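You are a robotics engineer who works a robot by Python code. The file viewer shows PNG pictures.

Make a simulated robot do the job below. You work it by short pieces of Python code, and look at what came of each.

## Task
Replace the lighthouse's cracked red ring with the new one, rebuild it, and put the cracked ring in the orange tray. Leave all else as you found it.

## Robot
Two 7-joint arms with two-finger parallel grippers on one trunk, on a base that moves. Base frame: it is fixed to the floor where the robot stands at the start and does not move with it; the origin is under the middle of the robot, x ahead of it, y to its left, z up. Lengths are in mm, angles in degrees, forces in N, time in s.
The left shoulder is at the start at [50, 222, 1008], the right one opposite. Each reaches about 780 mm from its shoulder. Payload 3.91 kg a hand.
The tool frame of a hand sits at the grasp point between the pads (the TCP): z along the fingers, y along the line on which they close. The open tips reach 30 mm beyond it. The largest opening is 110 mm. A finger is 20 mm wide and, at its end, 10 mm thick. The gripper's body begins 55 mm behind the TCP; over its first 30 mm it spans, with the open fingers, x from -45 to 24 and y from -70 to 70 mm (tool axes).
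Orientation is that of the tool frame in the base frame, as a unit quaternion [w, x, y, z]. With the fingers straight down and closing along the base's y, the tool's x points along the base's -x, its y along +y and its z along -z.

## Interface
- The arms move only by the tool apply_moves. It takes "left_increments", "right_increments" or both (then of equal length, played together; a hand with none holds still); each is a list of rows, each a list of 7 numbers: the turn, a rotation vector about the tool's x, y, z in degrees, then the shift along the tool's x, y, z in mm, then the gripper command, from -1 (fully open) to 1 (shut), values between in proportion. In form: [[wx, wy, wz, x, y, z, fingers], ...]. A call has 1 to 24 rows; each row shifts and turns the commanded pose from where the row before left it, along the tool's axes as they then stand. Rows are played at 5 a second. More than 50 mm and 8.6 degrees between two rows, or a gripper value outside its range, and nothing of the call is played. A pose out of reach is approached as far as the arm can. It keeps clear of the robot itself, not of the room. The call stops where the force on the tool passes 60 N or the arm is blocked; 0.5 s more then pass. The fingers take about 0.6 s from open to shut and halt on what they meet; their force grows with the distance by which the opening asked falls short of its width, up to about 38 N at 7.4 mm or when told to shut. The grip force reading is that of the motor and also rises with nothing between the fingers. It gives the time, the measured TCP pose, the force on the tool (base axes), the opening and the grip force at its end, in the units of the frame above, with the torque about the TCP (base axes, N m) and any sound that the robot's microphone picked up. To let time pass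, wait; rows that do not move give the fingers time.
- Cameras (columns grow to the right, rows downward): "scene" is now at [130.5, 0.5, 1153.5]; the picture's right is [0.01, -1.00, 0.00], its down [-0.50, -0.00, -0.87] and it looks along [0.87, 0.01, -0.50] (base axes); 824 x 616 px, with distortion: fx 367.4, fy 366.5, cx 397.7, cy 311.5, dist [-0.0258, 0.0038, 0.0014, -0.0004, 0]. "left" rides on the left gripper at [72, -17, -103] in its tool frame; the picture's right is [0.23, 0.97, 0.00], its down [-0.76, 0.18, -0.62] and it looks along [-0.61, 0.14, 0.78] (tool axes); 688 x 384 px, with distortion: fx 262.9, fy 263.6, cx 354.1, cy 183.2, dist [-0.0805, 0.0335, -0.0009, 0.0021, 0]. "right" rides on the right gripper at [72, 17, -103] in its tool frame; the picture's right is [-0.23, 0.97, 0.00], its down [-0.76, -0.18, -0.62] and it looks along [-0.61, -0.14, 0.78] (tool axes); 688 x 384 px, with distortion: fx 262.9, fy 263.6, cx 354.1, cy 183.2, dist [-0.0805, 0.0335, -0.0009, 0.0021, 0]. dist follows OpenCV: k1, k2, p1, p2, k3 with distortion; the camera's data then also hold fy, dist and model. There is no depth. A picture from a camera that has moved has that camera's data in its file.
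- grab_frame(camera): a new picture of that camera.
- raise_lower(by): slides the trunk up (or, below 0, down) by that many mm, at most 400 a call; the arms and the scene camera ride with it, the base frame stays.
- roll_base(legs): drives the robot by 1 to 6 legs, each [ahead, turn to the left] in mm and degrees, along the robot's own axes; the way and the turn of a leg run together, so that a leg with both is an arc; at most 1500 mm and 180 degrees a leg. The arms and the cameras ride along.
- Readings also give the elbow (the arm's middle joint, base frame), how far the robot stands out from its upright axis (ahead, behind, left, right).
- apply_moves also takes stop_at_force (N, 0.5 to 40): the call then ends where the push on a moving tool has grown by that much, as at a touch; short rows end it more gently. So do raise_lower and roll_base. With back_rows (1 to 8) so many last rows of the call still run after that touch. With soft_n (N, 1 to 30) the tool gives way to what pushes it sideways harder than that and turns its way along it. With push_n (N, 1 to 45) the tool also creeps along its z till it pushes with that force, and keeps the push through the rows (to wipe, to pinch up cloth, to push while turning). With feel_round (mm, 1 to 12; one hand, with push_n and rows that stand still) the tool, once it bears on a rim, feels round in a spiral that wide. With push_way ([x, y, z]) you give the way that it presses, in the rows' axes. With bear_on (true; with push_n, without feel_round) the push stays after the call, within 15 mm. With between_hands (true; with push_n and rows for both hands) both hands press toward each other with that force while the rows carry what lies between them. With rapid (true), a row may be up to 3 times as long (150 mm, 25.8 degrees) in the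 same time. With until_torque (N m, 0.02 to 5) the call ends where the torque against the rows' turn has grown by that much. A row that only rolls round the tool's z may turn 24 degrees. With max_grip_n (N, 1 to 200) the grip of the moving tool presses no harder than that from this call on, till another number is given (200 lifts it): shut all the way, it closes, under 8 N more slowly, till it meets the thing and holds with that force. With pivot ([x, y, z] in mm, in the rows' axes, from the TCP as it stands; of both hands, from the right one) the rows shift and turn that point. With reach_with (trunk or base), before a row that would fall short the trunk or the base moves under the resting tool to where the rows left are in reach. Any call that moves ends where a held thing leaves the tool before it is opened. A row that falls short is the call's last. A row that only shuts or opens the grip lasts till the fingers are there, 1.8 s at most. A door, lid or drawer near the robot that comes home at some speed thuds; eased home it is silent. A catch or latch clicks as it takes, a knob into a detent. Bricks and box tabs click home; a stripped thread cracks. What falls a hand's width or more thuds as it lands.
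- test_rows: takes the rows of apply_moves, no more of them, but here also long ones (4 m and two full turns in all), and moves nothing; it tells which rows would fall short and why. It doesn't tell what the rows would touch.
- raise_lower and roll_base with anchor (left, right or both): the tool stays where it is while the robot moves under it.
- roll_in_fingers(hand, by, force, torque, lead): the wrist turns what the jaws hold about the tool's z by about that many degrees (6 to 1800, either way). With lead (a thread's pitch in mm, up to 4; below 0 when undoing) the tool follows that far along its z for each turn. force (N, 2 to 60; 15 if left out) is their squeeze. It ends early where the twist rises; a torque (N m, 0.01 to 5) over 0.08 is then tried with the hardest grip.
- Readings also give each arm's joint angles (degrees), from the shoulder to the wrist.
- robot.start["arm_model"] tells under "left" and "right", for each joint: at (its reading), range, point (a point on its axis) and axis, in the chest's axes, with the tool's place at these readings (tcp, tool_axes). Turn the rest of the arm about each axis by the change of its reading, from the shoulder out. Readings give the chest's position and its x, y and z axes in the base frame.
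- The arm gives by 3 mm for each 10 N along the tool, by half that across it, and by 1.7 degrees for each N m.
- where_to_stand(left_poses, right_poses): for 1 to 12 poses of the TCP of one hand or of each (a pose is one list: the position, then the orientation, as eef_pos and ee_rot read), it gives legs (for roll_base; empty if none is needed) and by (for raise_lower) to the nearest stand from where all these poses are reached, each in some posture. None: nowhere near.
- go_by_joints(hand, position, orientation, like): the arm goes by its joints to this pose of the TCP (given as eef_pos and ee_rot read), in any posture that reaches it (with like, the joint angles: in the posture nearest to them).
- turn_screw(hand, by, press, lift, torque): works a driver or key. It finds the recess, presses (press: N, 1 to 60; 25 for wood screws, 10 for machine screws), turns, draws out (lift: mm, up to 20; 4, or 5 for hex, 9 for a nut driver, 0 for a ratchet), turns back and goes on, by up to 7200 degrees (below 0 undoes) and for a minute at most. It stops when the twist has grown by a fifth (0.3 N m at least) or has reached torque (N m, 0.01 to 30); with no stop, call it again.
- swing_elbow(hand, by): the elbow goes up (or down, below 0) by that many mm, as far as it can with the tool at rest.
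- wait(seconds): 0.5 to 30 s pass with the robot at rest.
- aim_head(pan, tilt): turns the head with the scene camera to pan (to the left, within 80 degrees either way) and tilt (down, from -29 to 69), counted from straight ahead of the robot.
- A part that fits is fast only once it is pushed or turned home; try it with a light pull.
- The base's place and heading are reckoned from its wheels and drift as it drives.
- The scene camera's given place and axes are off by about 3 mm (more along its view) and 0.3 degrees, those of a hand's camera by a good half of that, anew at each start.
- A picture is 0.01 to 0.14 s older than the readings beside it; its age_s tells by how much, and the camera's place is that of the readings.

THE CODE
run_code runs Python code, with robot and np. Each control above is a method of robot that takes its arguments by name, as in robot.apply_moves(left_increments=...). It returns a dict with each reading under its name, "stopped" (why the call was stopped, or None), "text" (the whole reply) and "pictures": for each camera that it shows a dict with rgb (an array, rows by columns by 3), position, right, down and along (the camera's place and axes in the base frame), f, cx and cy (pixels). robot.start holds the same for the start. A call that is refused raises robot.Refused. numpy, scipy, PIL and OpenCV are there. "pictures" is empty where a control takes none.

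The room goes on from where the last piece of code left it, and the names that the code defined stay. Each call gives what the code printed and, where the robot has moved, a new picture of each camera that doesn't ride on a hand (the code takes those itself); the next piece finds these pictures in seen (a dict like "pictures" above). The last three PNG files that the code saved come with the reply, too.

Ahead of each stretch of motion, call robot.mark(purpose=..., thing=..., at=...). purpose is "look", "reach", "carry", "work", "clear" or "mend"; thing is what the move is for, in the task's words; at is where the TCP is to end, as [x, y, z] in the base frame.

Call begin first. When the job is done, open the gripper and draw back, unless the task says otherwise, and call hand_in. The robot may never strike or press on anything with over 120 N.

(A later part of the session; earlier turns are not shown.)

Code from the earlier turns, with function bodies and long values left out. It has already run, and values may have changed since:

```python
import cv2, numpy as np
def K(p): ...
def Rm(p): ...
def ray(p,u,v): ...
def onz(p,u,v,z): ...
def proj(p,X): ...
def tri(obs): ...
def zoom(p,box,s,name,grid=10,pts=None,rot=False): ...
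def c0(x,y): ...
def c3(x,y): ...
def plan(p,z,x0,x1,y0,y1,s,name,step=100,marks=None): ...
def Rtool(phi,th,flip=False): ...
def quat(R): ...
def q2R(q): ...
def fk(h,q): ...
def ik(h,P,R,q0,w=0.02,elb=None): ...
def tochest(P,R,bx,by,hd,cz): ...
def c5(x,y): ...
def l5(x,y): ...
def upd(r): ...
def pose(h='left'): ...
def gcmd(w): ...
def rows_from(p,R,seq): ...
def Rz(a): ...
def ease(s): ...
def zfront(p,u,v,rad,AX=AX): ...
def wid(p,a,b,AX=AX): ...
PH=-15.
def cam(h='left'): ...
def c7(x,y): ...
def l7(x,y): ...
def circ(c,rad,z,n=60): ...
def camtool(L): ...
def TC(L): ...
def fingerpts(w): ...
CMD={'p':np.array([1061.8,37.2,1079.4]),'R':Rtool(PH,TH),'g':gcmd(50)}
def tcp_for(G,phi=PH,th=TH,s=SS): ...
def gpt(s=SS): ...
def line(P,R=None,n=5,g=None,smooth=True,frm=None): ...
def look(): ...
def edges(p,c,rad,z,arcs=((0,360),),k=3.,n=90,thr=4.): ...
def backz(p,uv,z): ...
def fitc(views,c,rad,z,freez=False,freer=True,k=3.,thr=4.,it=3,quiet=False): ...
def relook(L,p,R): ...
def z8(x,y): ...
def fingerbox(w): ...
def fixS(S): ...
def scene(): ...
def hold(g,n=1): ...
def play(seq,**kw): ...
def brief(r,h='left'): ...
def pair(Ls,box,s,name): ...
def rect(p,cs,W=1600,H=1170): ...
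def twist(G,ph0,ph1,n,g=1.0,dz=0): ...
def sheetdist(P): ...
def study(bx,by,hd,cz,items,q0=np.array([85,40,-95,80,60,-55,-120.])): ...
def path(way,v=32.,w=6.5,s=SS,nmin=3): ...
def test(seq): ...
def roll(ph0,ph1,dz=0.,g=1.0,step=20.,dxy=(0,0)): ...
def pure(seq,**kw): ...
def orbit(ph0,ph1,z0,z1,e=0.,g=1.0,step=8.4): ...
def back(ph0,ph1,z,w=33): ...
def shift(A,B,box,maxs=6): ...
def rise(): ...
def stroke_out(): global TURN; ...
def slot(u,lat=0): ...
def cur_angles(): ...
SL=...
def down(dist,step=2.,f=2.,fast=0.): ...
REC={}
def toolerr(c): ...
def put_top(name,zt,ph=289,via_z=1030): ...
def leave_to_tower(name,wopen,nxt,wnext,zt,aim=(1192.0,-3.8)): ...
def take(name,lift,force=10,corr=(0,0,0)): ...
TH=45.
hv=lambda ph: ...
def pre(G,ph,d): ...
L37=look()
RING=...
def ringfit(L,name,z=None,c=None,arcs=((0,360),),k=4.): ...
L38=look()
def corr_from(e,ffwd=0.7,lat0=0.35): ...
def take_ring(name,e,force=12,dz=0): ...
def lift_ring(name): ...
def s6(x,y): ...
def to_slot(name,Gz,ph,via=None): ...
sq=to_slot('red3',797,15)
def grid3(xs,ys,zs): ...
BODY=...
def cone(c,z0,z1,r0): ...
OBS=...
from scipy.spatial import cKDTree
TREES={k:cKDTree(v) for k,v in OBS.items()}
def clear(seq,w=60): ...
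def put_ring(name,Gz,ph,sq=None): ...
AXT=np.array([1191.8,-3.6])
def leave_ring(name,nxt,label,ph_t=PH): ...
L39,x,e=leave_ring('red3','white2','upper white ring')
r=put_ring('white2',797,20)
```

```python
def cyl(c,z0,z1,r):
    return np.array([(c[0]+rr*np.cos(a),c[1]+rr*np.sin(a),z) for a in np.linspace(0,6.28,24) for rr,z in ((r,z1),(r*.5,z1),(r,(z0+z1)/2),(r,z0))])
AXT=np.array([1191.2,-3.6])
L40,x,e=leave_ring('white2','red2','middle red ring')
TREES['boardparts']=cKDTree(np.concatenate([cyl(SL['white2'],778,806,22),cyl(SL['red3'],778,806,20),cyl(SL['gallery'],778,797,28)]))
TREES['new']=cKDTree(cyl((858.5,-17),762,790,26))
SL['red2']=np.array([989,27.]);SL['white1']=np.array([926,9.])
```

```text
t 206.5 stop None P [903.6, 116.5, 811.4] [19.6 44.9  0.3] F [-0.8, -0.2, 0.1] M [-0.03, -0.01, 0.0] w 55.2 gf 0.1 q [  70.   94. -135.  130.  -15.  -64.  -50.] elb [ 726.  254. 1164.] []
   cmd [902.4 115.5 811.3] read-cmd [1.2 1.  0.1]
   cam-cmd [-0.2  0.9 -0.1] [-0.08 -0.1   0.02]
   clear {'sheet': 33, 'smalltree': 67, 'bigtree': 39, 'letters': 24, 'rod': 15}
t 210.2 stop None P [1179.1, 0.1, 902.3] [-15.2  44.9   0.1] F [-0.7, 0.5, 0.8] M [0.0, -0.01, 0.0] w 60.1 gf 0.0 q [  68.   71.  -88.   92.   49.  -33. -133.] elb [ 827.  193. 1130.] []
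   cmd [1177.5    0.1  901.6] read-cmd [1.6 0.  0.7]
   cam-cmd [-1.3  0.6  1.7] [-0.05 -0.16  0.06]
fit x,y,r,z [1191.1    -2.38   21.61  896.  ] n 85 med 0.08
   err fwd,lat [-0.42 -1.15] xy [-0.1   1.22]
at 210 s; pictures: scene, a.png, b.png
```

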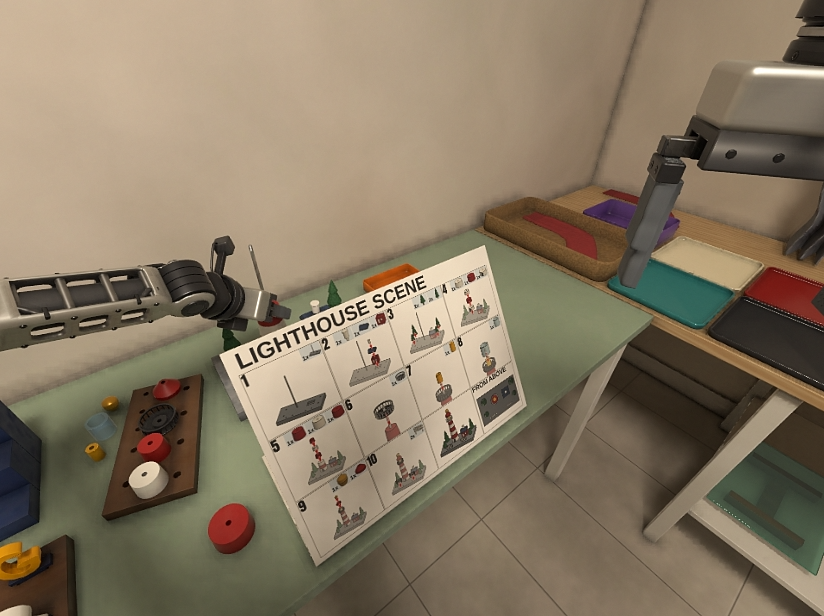

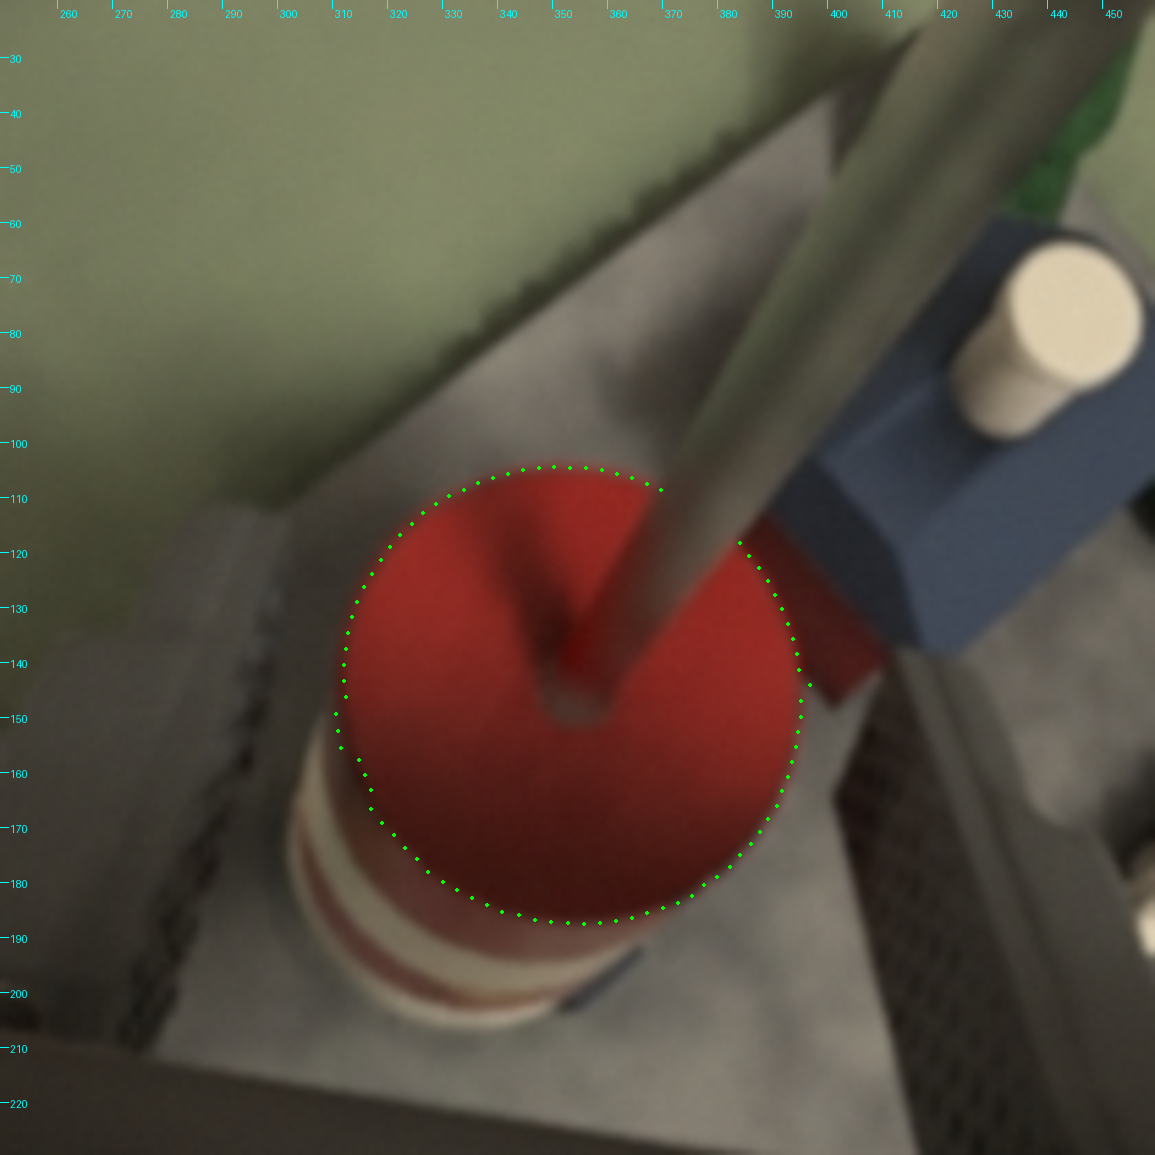

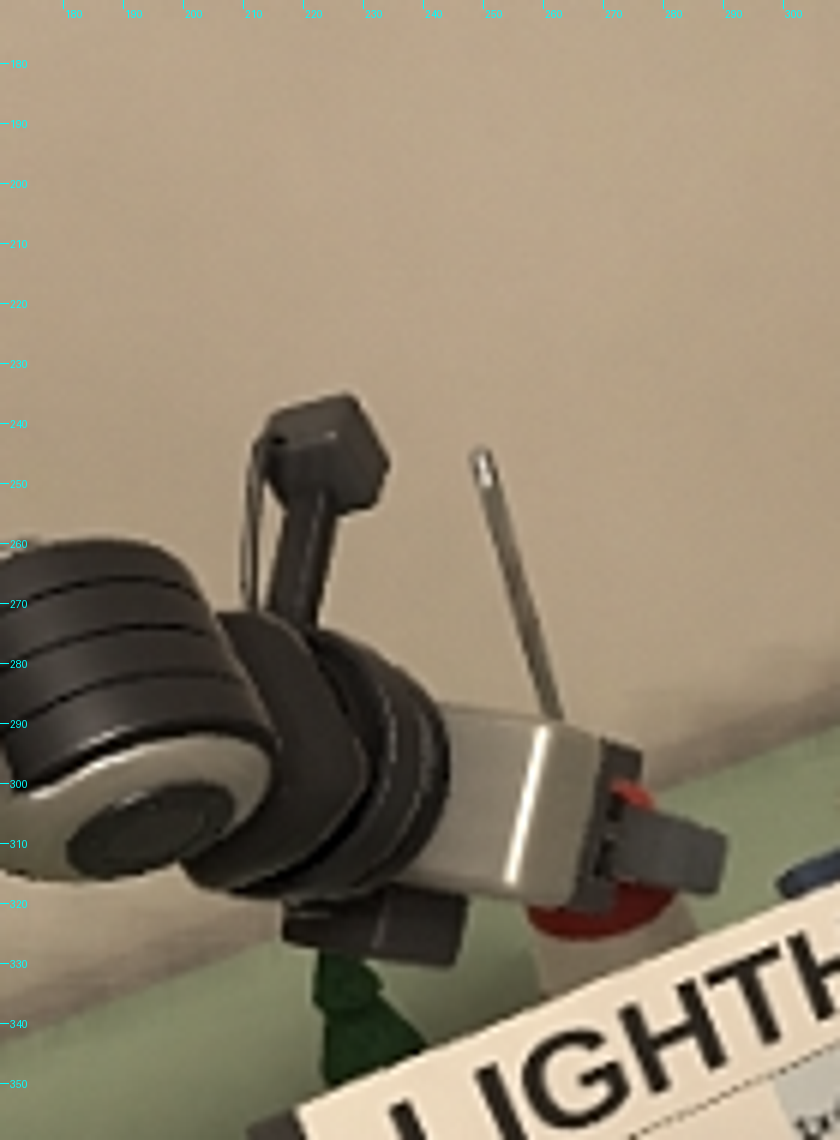

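```python
def z6(L,x,y): return (L,270+x/6-.5,30+y/6-.5)
def z55(L,x,y): return (L,250+x/5.5-.5,20+y/5.5-.5)
print('eave near',tri([z6(L37,752,657),z6(L38,768,770),z55(L39,850,700)]))
print('wall foot',tri([z6(L37,692,682),z55(L40,835,712)]), onz(*z55(L40,835,712),784))
print('ridge',tri([z6(L37,722,560),z55(L39,852,612),z55(L40,898,555)]))
print('eave far',tri([z55(L39,778,540),z55(L40,812,455)]))
r=take_ring('red2',e,dz=-1.2)
assert not r['stopped']
def to_table(name,Gz,ph):
    k=SL[name]; G=gpt()
    return path([([1135,22,G[2]-2],-14,TH,None),([1045,62,960],-10,TH,None),([k[0]+12,k[1]+22,865],ph-3,TH,None),([*k,Gz+35],ph,TH,None),([*k,Gz+13],ph,TH,None)])
sq=to_table('red2',781,0); clear(sq,44); test(sq)
```

```text
eave near (array([1209.99135197,  -73.8142333 ,  815.83111264]), [np.float64(1.273589958593924), np.float64(2.485652274297136), np.float64(3.5356880666009034)])
wall foot (array([1216.02221721,  -77.74023863,  764.82495002]), [np.float64(1.3575841945279479), np.float64(1.3575841945281197)]) [1210.77264471  -69.77715579  784.        ]
ridge (array([1226.70826842,  -69.32752185,  822.68932283]), [np.float64(0.6684673643440855), np.float64(1.5401643722150309), np.float64(1.0728947563482556)])
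eave far (array([1232.67734481,  -49.24184485,  845.65940651]), [np.float64(1.9644566879306702), np.float64(1.9644566879306091)])
t 211.7 stop None P [1178.5, 0.8, 901.3] [-15.4  44.9   0.1] F [-0.6, -0.9, 0.3] M [0.0, -0.03, -0.04] w 44.0 gf 10.7 q [  68.   71.  -88.   92.   49.  -33. -133.] elb [ 829.  196. 1131.] []
   cmd [1177.6    1.6  900.4] read-cmd [ 0.9 -0.8  0.9]
   cam-cmd [-0.7  0.1  1.1] [-0.03 -0.15 -0.07]
t 218.8 stop None P [1178.2, 1.8, 1067.5] [-15.4  44.9   0.1] F [-0.1, 0.3, 0.0] M [-0.01, 0.02, -0.03] w 44.0 gf 10.8 q [  84.   75.  -77.   98.   68.  -56. -149.] elb [ 818.  205. 1169.] []
   cmd [1177.6    1.6 1068.4] read-cmd [ 0.6  0.2 -0.9]
   cam-cmd [ 0.8 -0.3 -0.5] [-0.04 -0.08 -0.1 ]
   clear {'sheet': 40, 'smalltree': 81, 'bigtree': 132, 'letters': 113, 'rod': 26, 'boardparts': 24, 'new': 35}
15 rows: every row is in reach
at 219 s; pictures: scene, a.png, b.png
```

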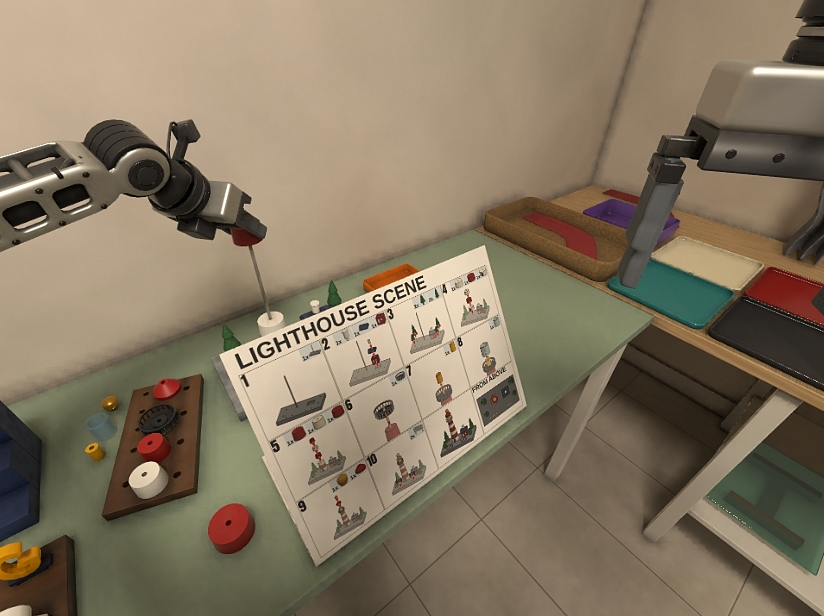

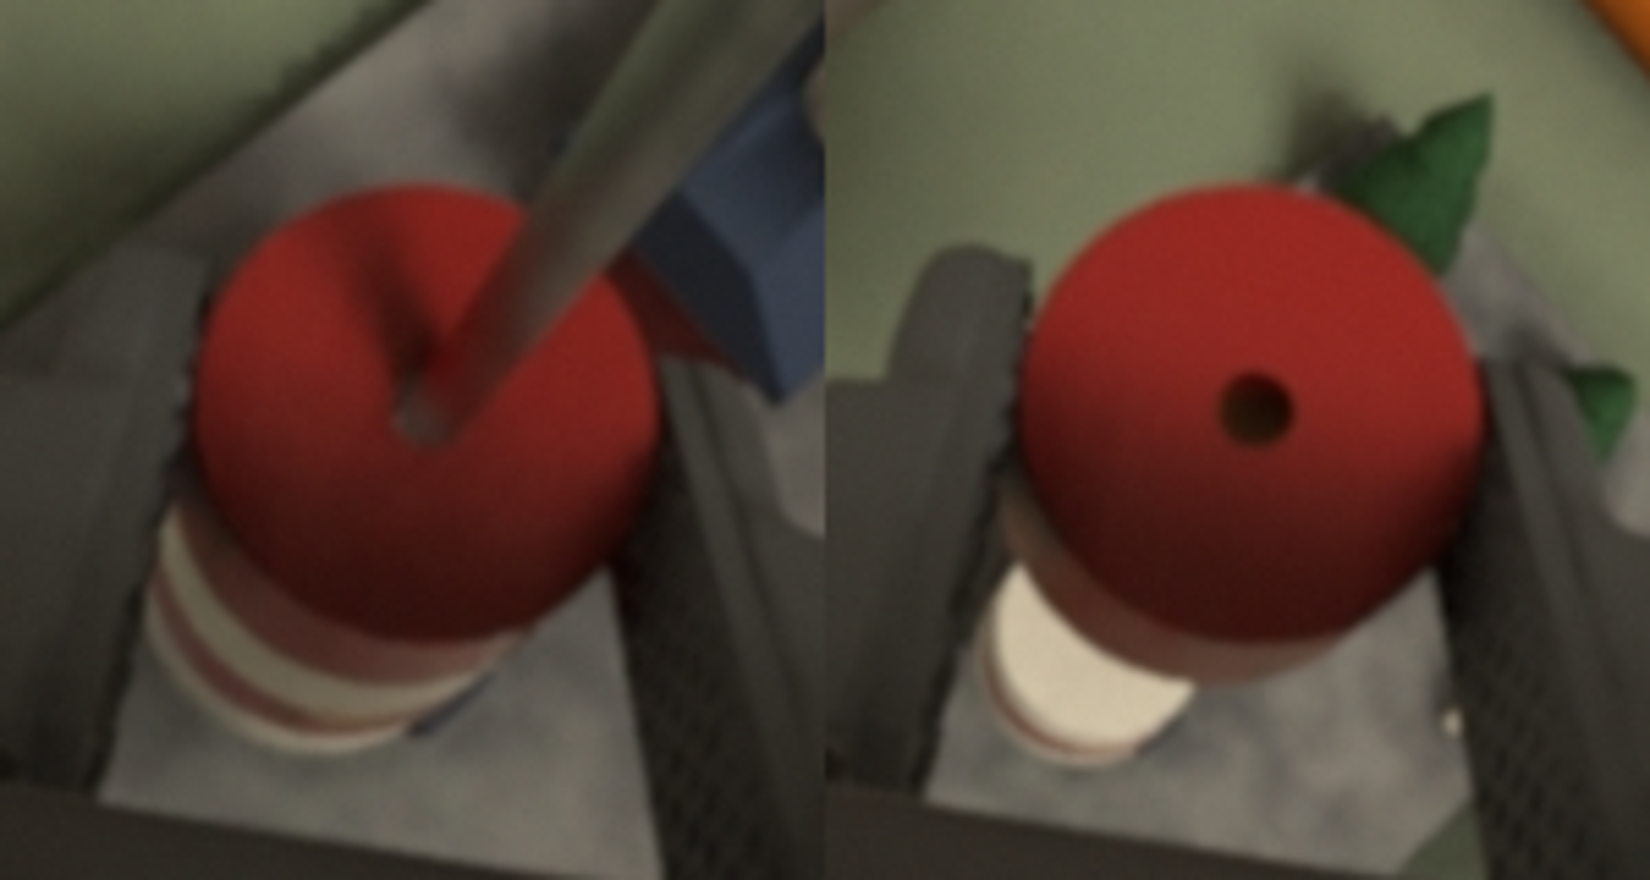

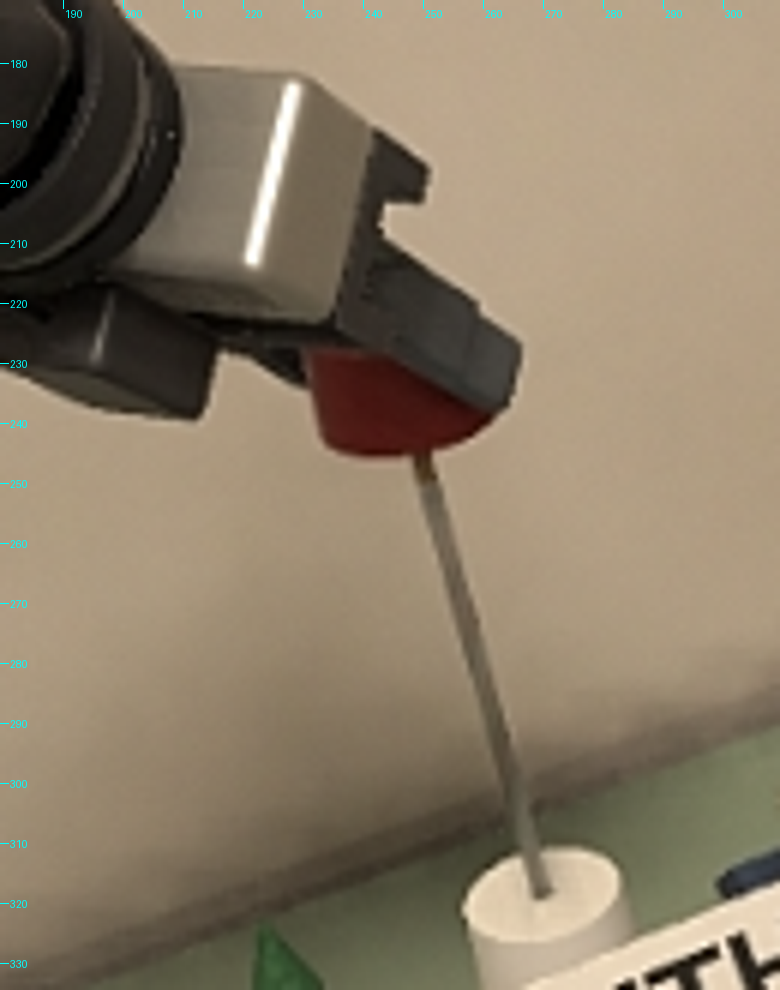

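```python
TREES['house']=cKDTree(np.array([np.r_[np.array([1203,-68.])+np.array([40,28.])*t+np.array([.574,-.819])*u,z] for t in np.linspace(0,1,10) for u in (0,20) for z in (800,815,830,845)]))
r=put_ring('red2',781,0,sq)
zoom(REC['red2']['Lput'],(150,0,550,260),3.5,'c.png',20)
assert r['stopped']
def leave_table(name,nxt,label,ph_t):
    k=SL[name]; G=gpt(); ph=REC[name]['ph']
    robot.mark(purpose='clear',thing=name+' ring',at=[float(a) for a in CMD['p']+[0,0,35]])
    r=play(hold(gcmd(2*RING[name][2]+9))); REC[name]['Lopen']=look()
    Gt=np.array([*AXT,RING[nxt][0]-9.3]); w=2*RING[nxt][2]+10
    robot.mark(purpose='reach',thing=label,at=[float(a) for a in tcp_for(Gt,ph_t,TH)[0]])
    way=[(G+[0,0,36],ph,TH,None),([max(k[0]+25,990),42,862],ph_t-3,TH,gcmd(w)),([1090,28,905],ph_t-5,TH,None),(pre(Gt,ph_t,55),ph_t,TH,None),(Gt,ph_t,TH,None)]
    sq=path(way); c=clear(sq,w); assert c['sheet']>20 and c['smalltree']>8 and c['bigtree']>8 and c['house']>8
    r=play(sq)
    L=look(); x,E,e=ringfit(L,nxt)
    zoom(L,(200,20,500,230),4.5,'a.png',20,pts=E[0]); zoom(scene(),(170,200,310,390),6,'b.png',10)
    return L,x,e
AXT=np.array([1191.2,-3.0])
L41,x,e=leave_table('red2','white1','lower white ring',-8)
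```

```text
clear {'sheet': 40, 'smalltree': 81, 'bigtree': 132, 'letters': 113, 'rod': 26, 'boardparts': 24, 'new': 35, 'house': 200}
t 222.2 stop None P [975.4, 26.5, 805.5] [ 0.1 44.7  0. ] F [-0.4, -0.1, 0.1] M [0.0, -0.02, 0.0] w 44.0 gf 10.6 q [  67.   81. -123.  123.  -10.  -55.  -64.] elb [ 783.  231. 1137.] []
   cmd [974.9  27.  808.1] read-cmd [ 0.5 -0.5 -2.6]
t 224.2 stop stopped in row 8 (left hand): the force on the tool changed by as much as was asked; the commanded pose now lies on the row's line, as far along as the tool got P [975.7, 26.2, 794.1] [-0.1 44.7  0.1] F [-0.3, 0.3, 0.2] M [0.02, -0.02, 0.01] w 44.0 gf 10.5 q [  65.   79. -123.  121.  -12.  -55.  -62.] elb [ 791.  222. 1135.] []
   STOPPED cmd [974.9  27.  793.7]
   cam-cmd [ 0.1 -0.4 -0.4] [-0.05 -0.07  0.09]
Gput [989.   27.  779.6]
t 224.8 stop None P [975.7, 26.2, 794.1] [-0.1 44.7  0.1] F [-0.9, 0.5, 0.3] M [0.02, -0.02, -0.04] w 56.9 gf 0.0 q [  65.   79. -123.  121.  -12.  -55.  -62.] elb [ 791.  222. 1135.] []
   cmd [974.9  27.  793.7] read-cmd [ 0.8 -0.8  0.4]
   cam-cmd [ 0.1 -0.3 -0.4] [-0.05 -0.07  0.09]
   clear {'sheet': 42, 'smalltree': 38, 'bigtree': 29, 'letters': 111, 'rod': 15, 'boardparts': 15, 'new': 29, 'house': 22}
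t 227.6 stop None P [1177.7, -0.3, 872.0] [-8.6 44.8  0.3] F [0.4, 0.0, -0.1] M [-0.04, 0.02, 0.02] w 62.0 gf 0.1 q [  76.   68. -104.   90.   36.  -34. -111.] elb [ 844.  183. 1138.] []
   cmd [1177.2   -1.   872.8] read-cmd [ 0.5  0.7 -0.8]
   cam-cmd [-0.7  1.2 -0. ] [-0.11 -0.04 -0.05]
fit x,y,r,z [1191.85   -4.25   24.07  868.  ] n 84 med 0.1
   err fwd,lat [0.82 1.14] xy [ 0.65 -1.25]
at 228 s; pictures: scene, c.png, a.png, b.png
```

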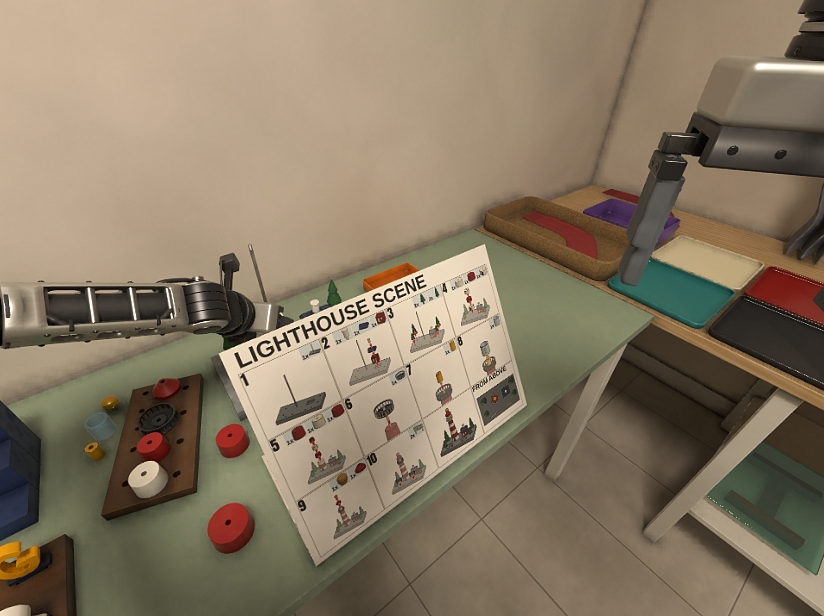

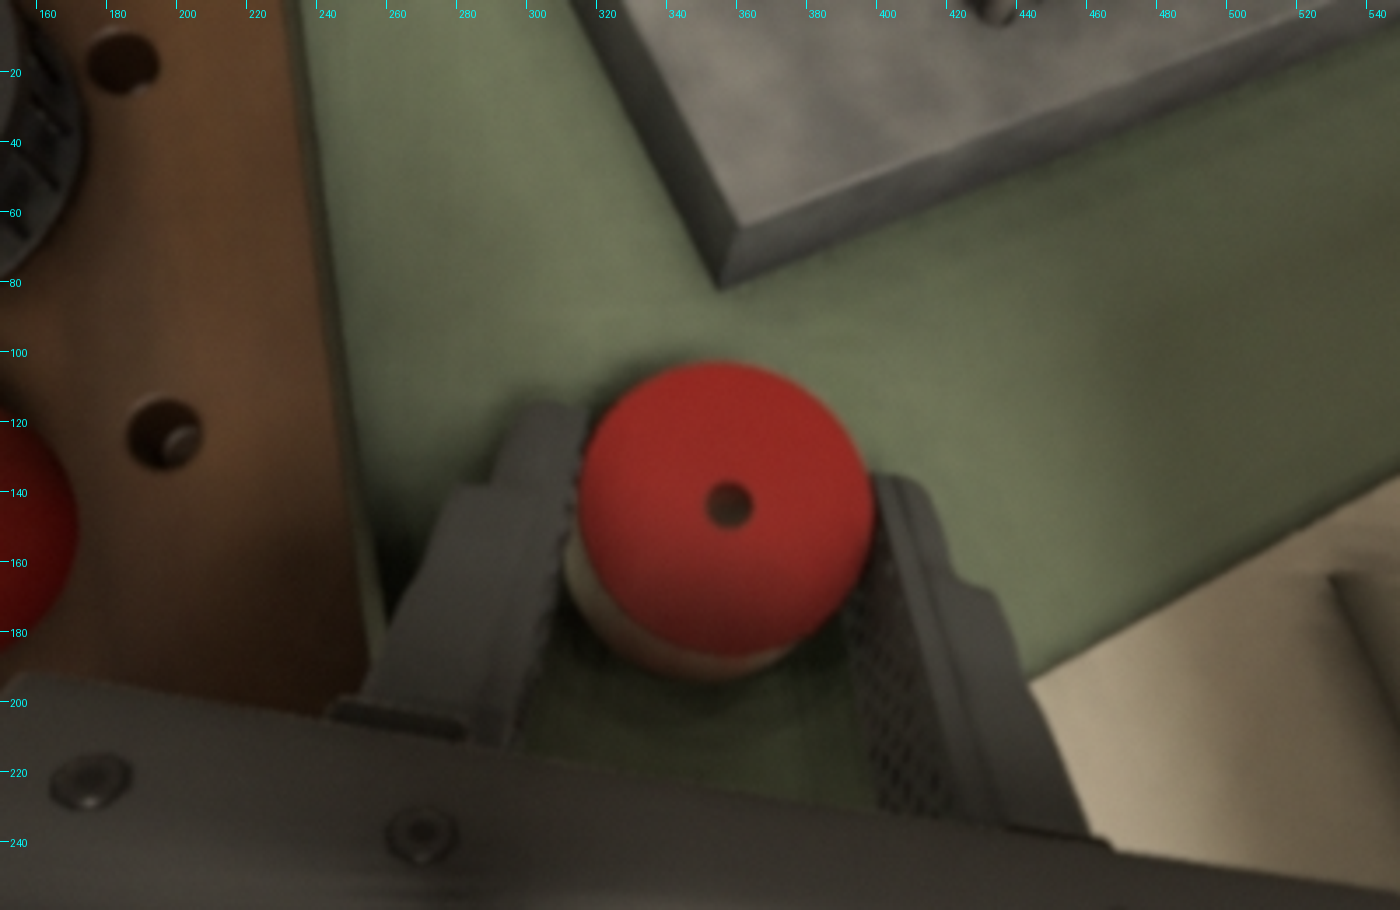

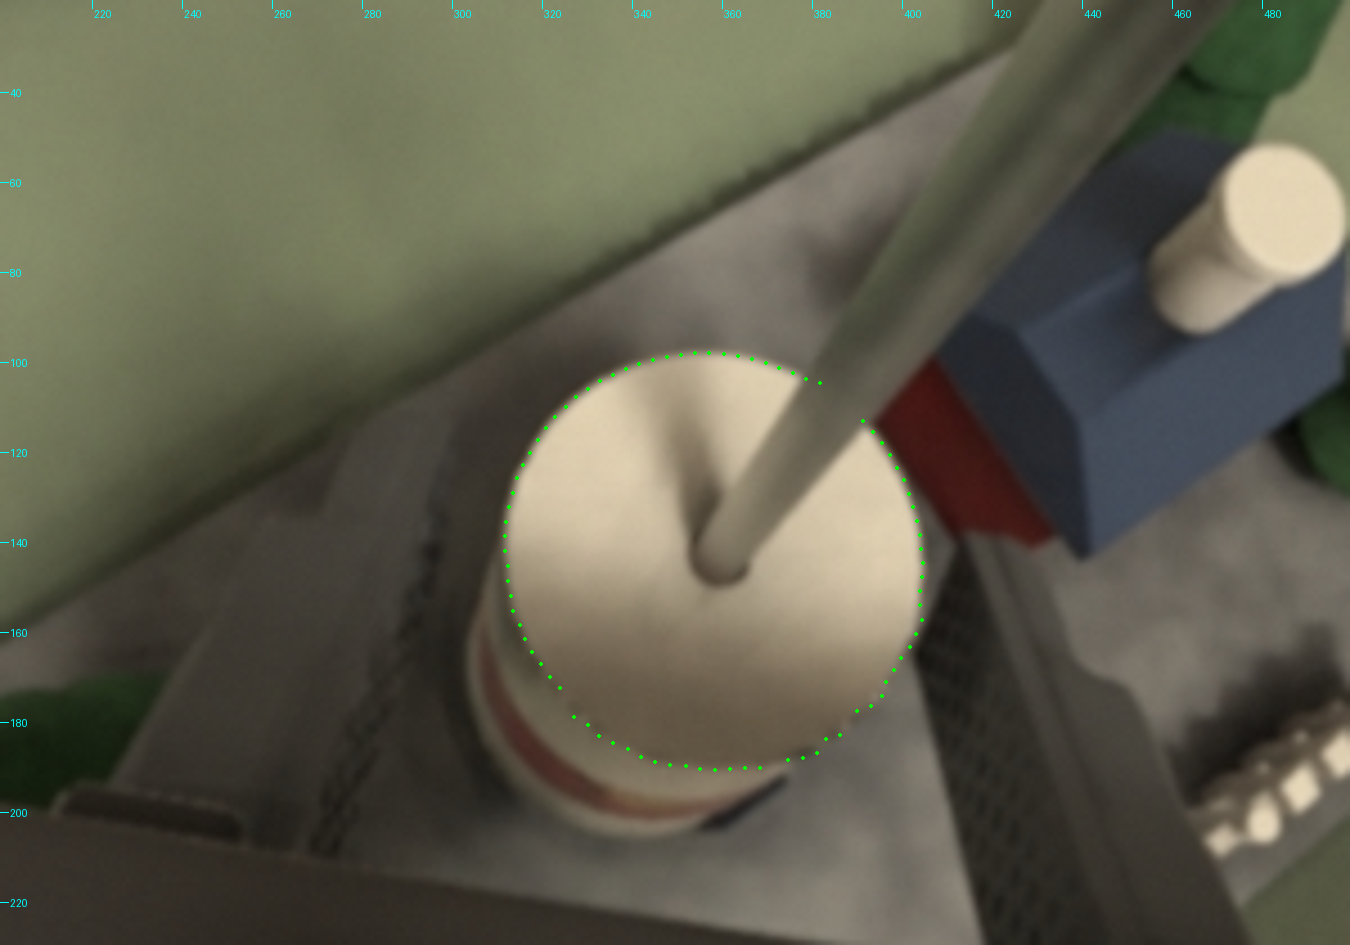

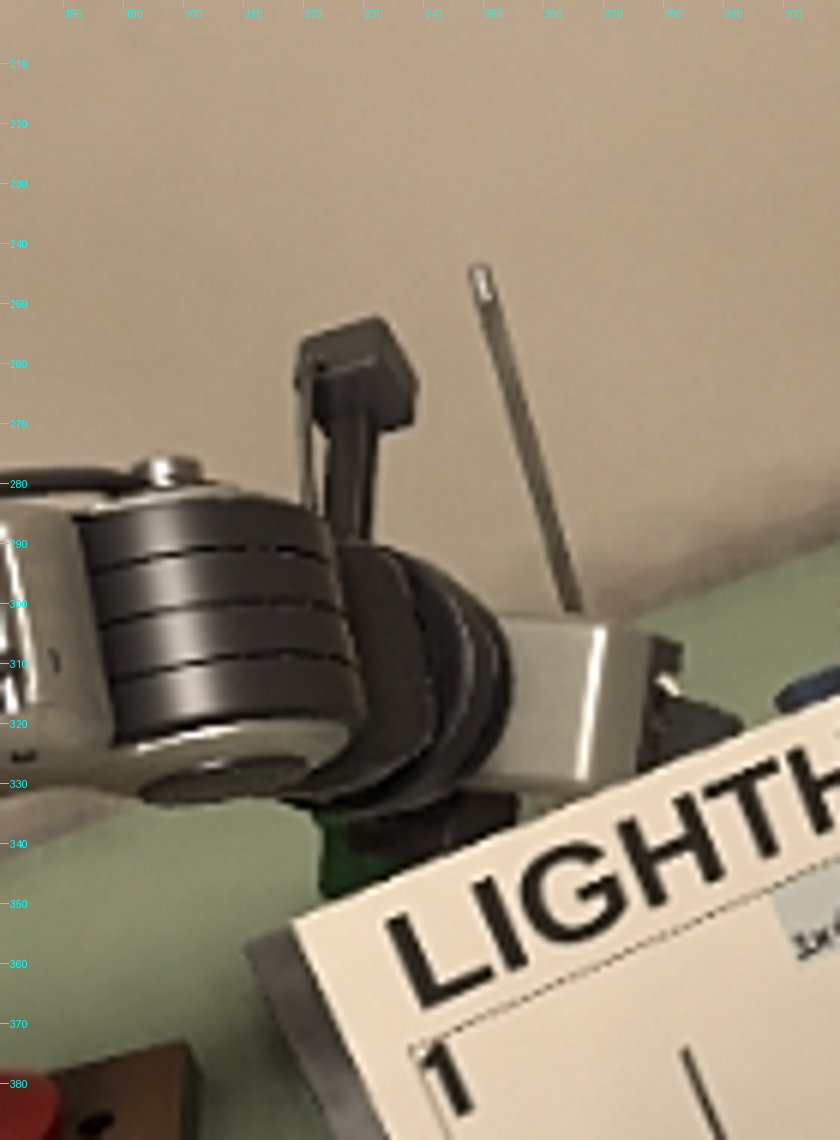

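```python
r=take_ring('white1',e,dz=0.5)
assert not r['stopped']
TREES['red2']=cKDTree(cyl(SL['red2'],761,789,24))
def to_table(name,Gz,ph):
    k=SL[name]; G=gpt()
    return path([([1135,22,G[2]-2],-12,TH,None),([1040,68,960],-10,TH,None),([k[0]+30,k[1]+38,865],ph-3,TH,None),([*k,Gz+38],ph,TH,None),([*k,Gz+13],ph,TH,None)])
sq=to_table('white1',780.5,-3); clear(sq,48); test(sq)
clear([(*tcp_for([*SL['white1'],780],-3,TH),0)]*2,58)
```

```text
t 229.1 stop None P [1176.6, -0.9, 872.8] [-8.3 44.8  0.1] F [-0.2, 0.0, 1.0] M [-0.01, -0.02, -0.04] w 49.3 gf 10.9 q [  76.   67. -104.   91.   36.  -34. -110.] elb [ 844.  182. 1140.] []
   cmd [1177.7   -1.9  873.3] read-cmd [-1.1  1.  -0.5]
   cam-cmd [-0.6  1.7 -0.5] [ 0.04 -0.13  0.05]
t 237.4 stop None P [1177.5, -2.3, 1069.2] [-8.3 44.8  0.1] F [0.3, 0.4, 0.1] M [-0.02, 0.02, 0.02] w 49.1 gf 10.5 q [  97.   74.  -94.   99.   63.  -57. -136.] elb [ 824.  204. 1188.] []
   cmd [1177.7   -1.9 1069.3] read-cmd [-0.2 -0.4 -0.1]
   cam-cmd [-0.4  0.8  1.5] [-0.05 -0.11  0.03]
   clear {'sheet': 36, 'smalltree': 116, 'bigtree': 137, 'letters': 88, 'rod': 29, 'boardparts': 45, 'new': 21, 'house': 199, 'red2': 24}
17 rows: every row is in reach
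   clear {'sheet': 11, 'smalltree': 72, 'bigtree': 106, 'letters': 87, 'rod': 122, 'boardparts': 43, 'new': 11, 'house': 153, 'red2': 25}
at 237 s; pictures: scene, a.png, b.png
```

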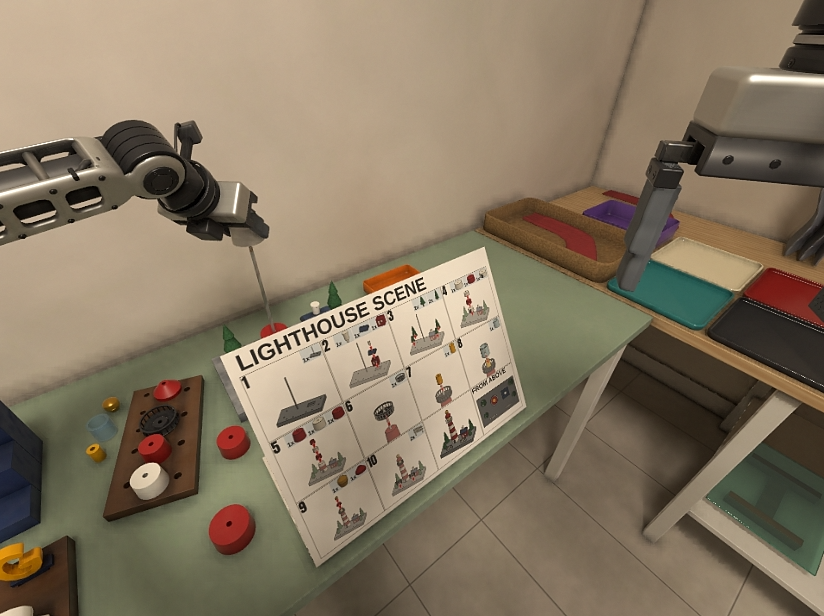

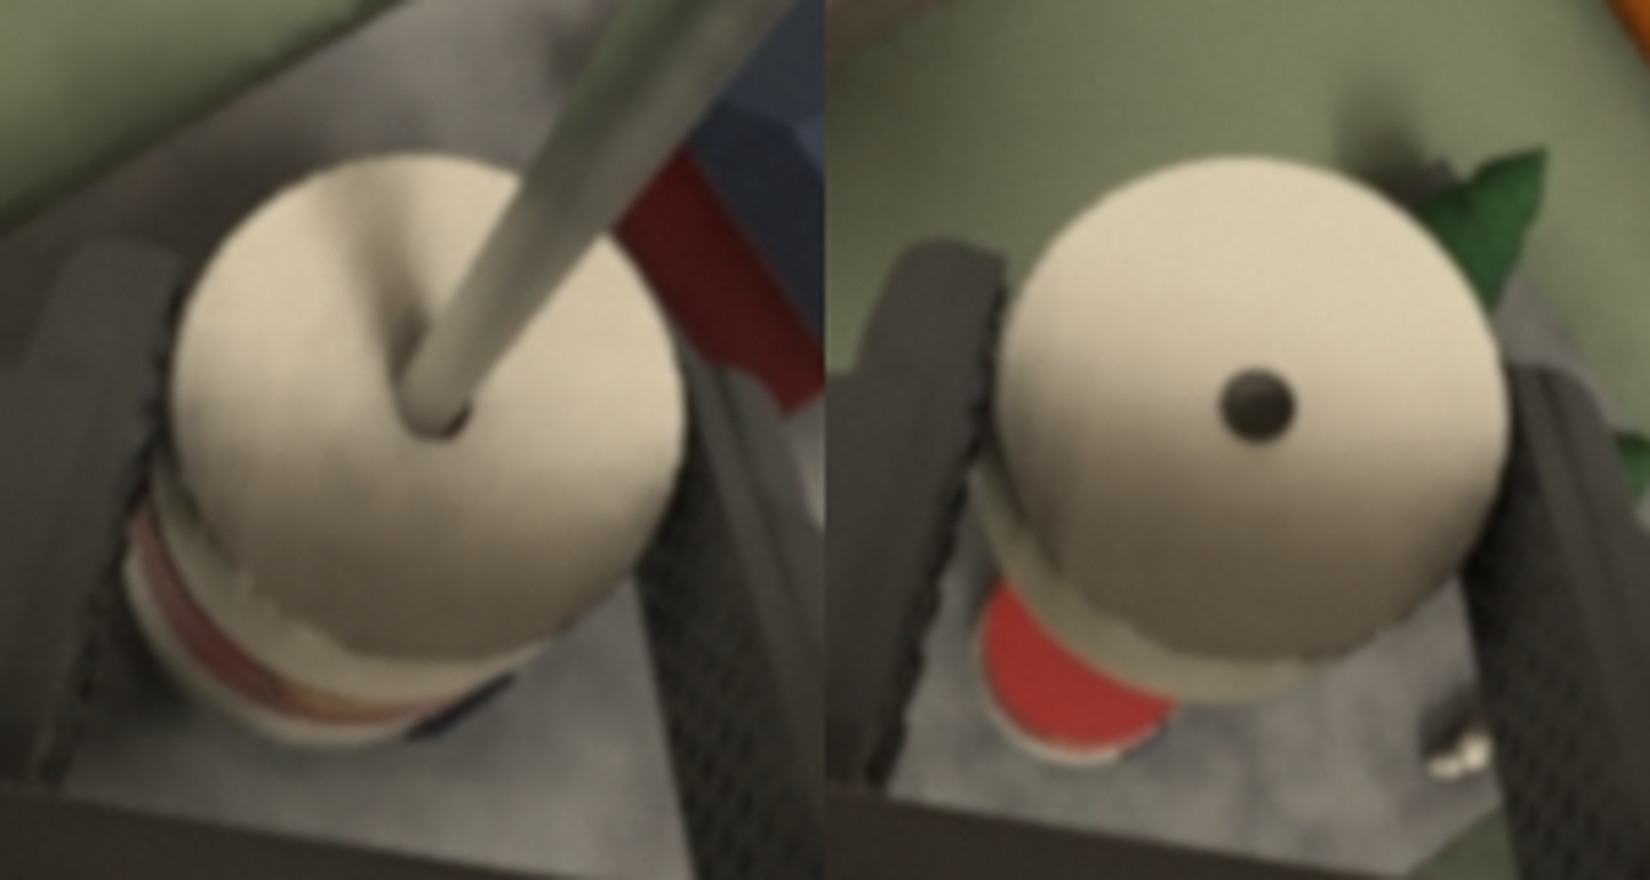

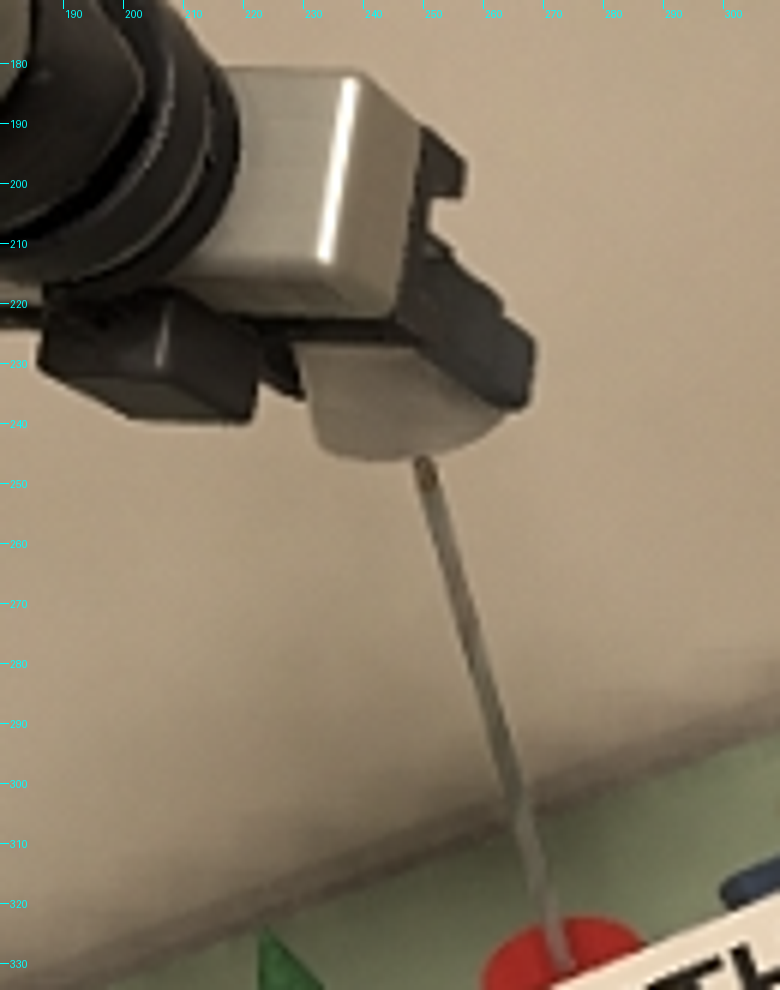

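```python
SL['white1']=np.array([926,10.]); SL['cracked']=np.array([845,68.])
sq=to_table('white1',780.5,-6)
r=put_ring('white1',780.5,-6,sq)
zoom(REC['white1']['Lput'],(150,0,550,260),3.5,'c.png',20)
assert r['stopped']
AXT=np.array([1191.5,-3.8])
L42,x,e=leave_table('white1','cracked','cracked red ring',-6)
```

```text
clear {'sheet': 40, 'smalltree': 117, 'bigtree': 137, 'letters': 85, 'rod': 30, 'boardparts': 45, 'new': 20, 'house': 199, 'red2': 23}
t 241.3 stop None P [913.3, 11.4, 807.9] [-6.5 44.9  0. ] F [0.0, -0.2, -0.6] M [0.0, -0.01, 0.01] w 49.1 gf 10.2 q [  72.   84. -137.  132.  -22.  -59.  -62.] elb [ 770.  234. 1142.] []
   cmd [911.9  11.5 807.6] read-cmd [ 1.4 -0.1  0.3]
t 243.4 stop stopped in row 8 (left hand): the force on the tool changed by as much as was asked; the commanded pose now lies on the row's line, as far along as the tool got P [912.2, 11.0, 794.3] [-5.7 45.  -0. ] F [1.1, 0.4, 0.5] M [0.02, 0.0, -0.01] w 49.1 gf 10.8 q [  54.   82. -121.  129.  -23.  -60.  -61.] elb [ 775.  232. 1126.] []
   STOPPED cmd [911.9  11.5 794.2]
   cam-cmd [-0.2  0.2 -0.1] [ 0.14 -0.03  0.25]
Gput [926.   10.  780.1]
t 243.9 stop None P [913.2, 11.3, 793.1] [-5.5 45.  -0.1] F [0.0, -0.6, -0.1] M [-0.03, 0.0, 0.01] w 61.5 gf 0.1 q [  54.   82. -121.  129.  -23.  -60.  -61.] elb [ 775.  232. 1126.] []
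   cmd [911.9  11.5 794.2] read-cmd [ 1.3 -0.2 -1.1]
   cam-cmd [ 0.6  0.3 -2.1] [0.1  0.   0.26]
   clear {'sheet': 38, 'smalltree': 14, 'bigtree': 22, 'letters': 84, 'rod': 14, 'boardparts': 40, 'new': 14, 'house': 15, 'red2': 24}
t 247.3 stop None P [1176.5, -3.4, 845.8] [-6.5 45.   0.3] F [0.5, 0.6, 0.6] M [0.03, -0.01, -0.02] w 66.0 gf 0.0 q [  67.   65.  -96.   88.   32.  -35. -108.] elb [ 848.  173. 1113.] []
   cmd [1177.4   -2.3  844.8] read-cmd [-0.9 -1.1  1. ]
   cam-cmd [-0.6 -1.3  1.1] [-0.21  0.08 -0.13]
fit x,y,r,z [1191.27   -3.14   25.86  840.  ] n 84 med 0.09
   err fwd,lat [-0.29 -0.63] xy [-0.23  0.66]
at 247 s; pictures: scene, c.png, a.png, b.png
```

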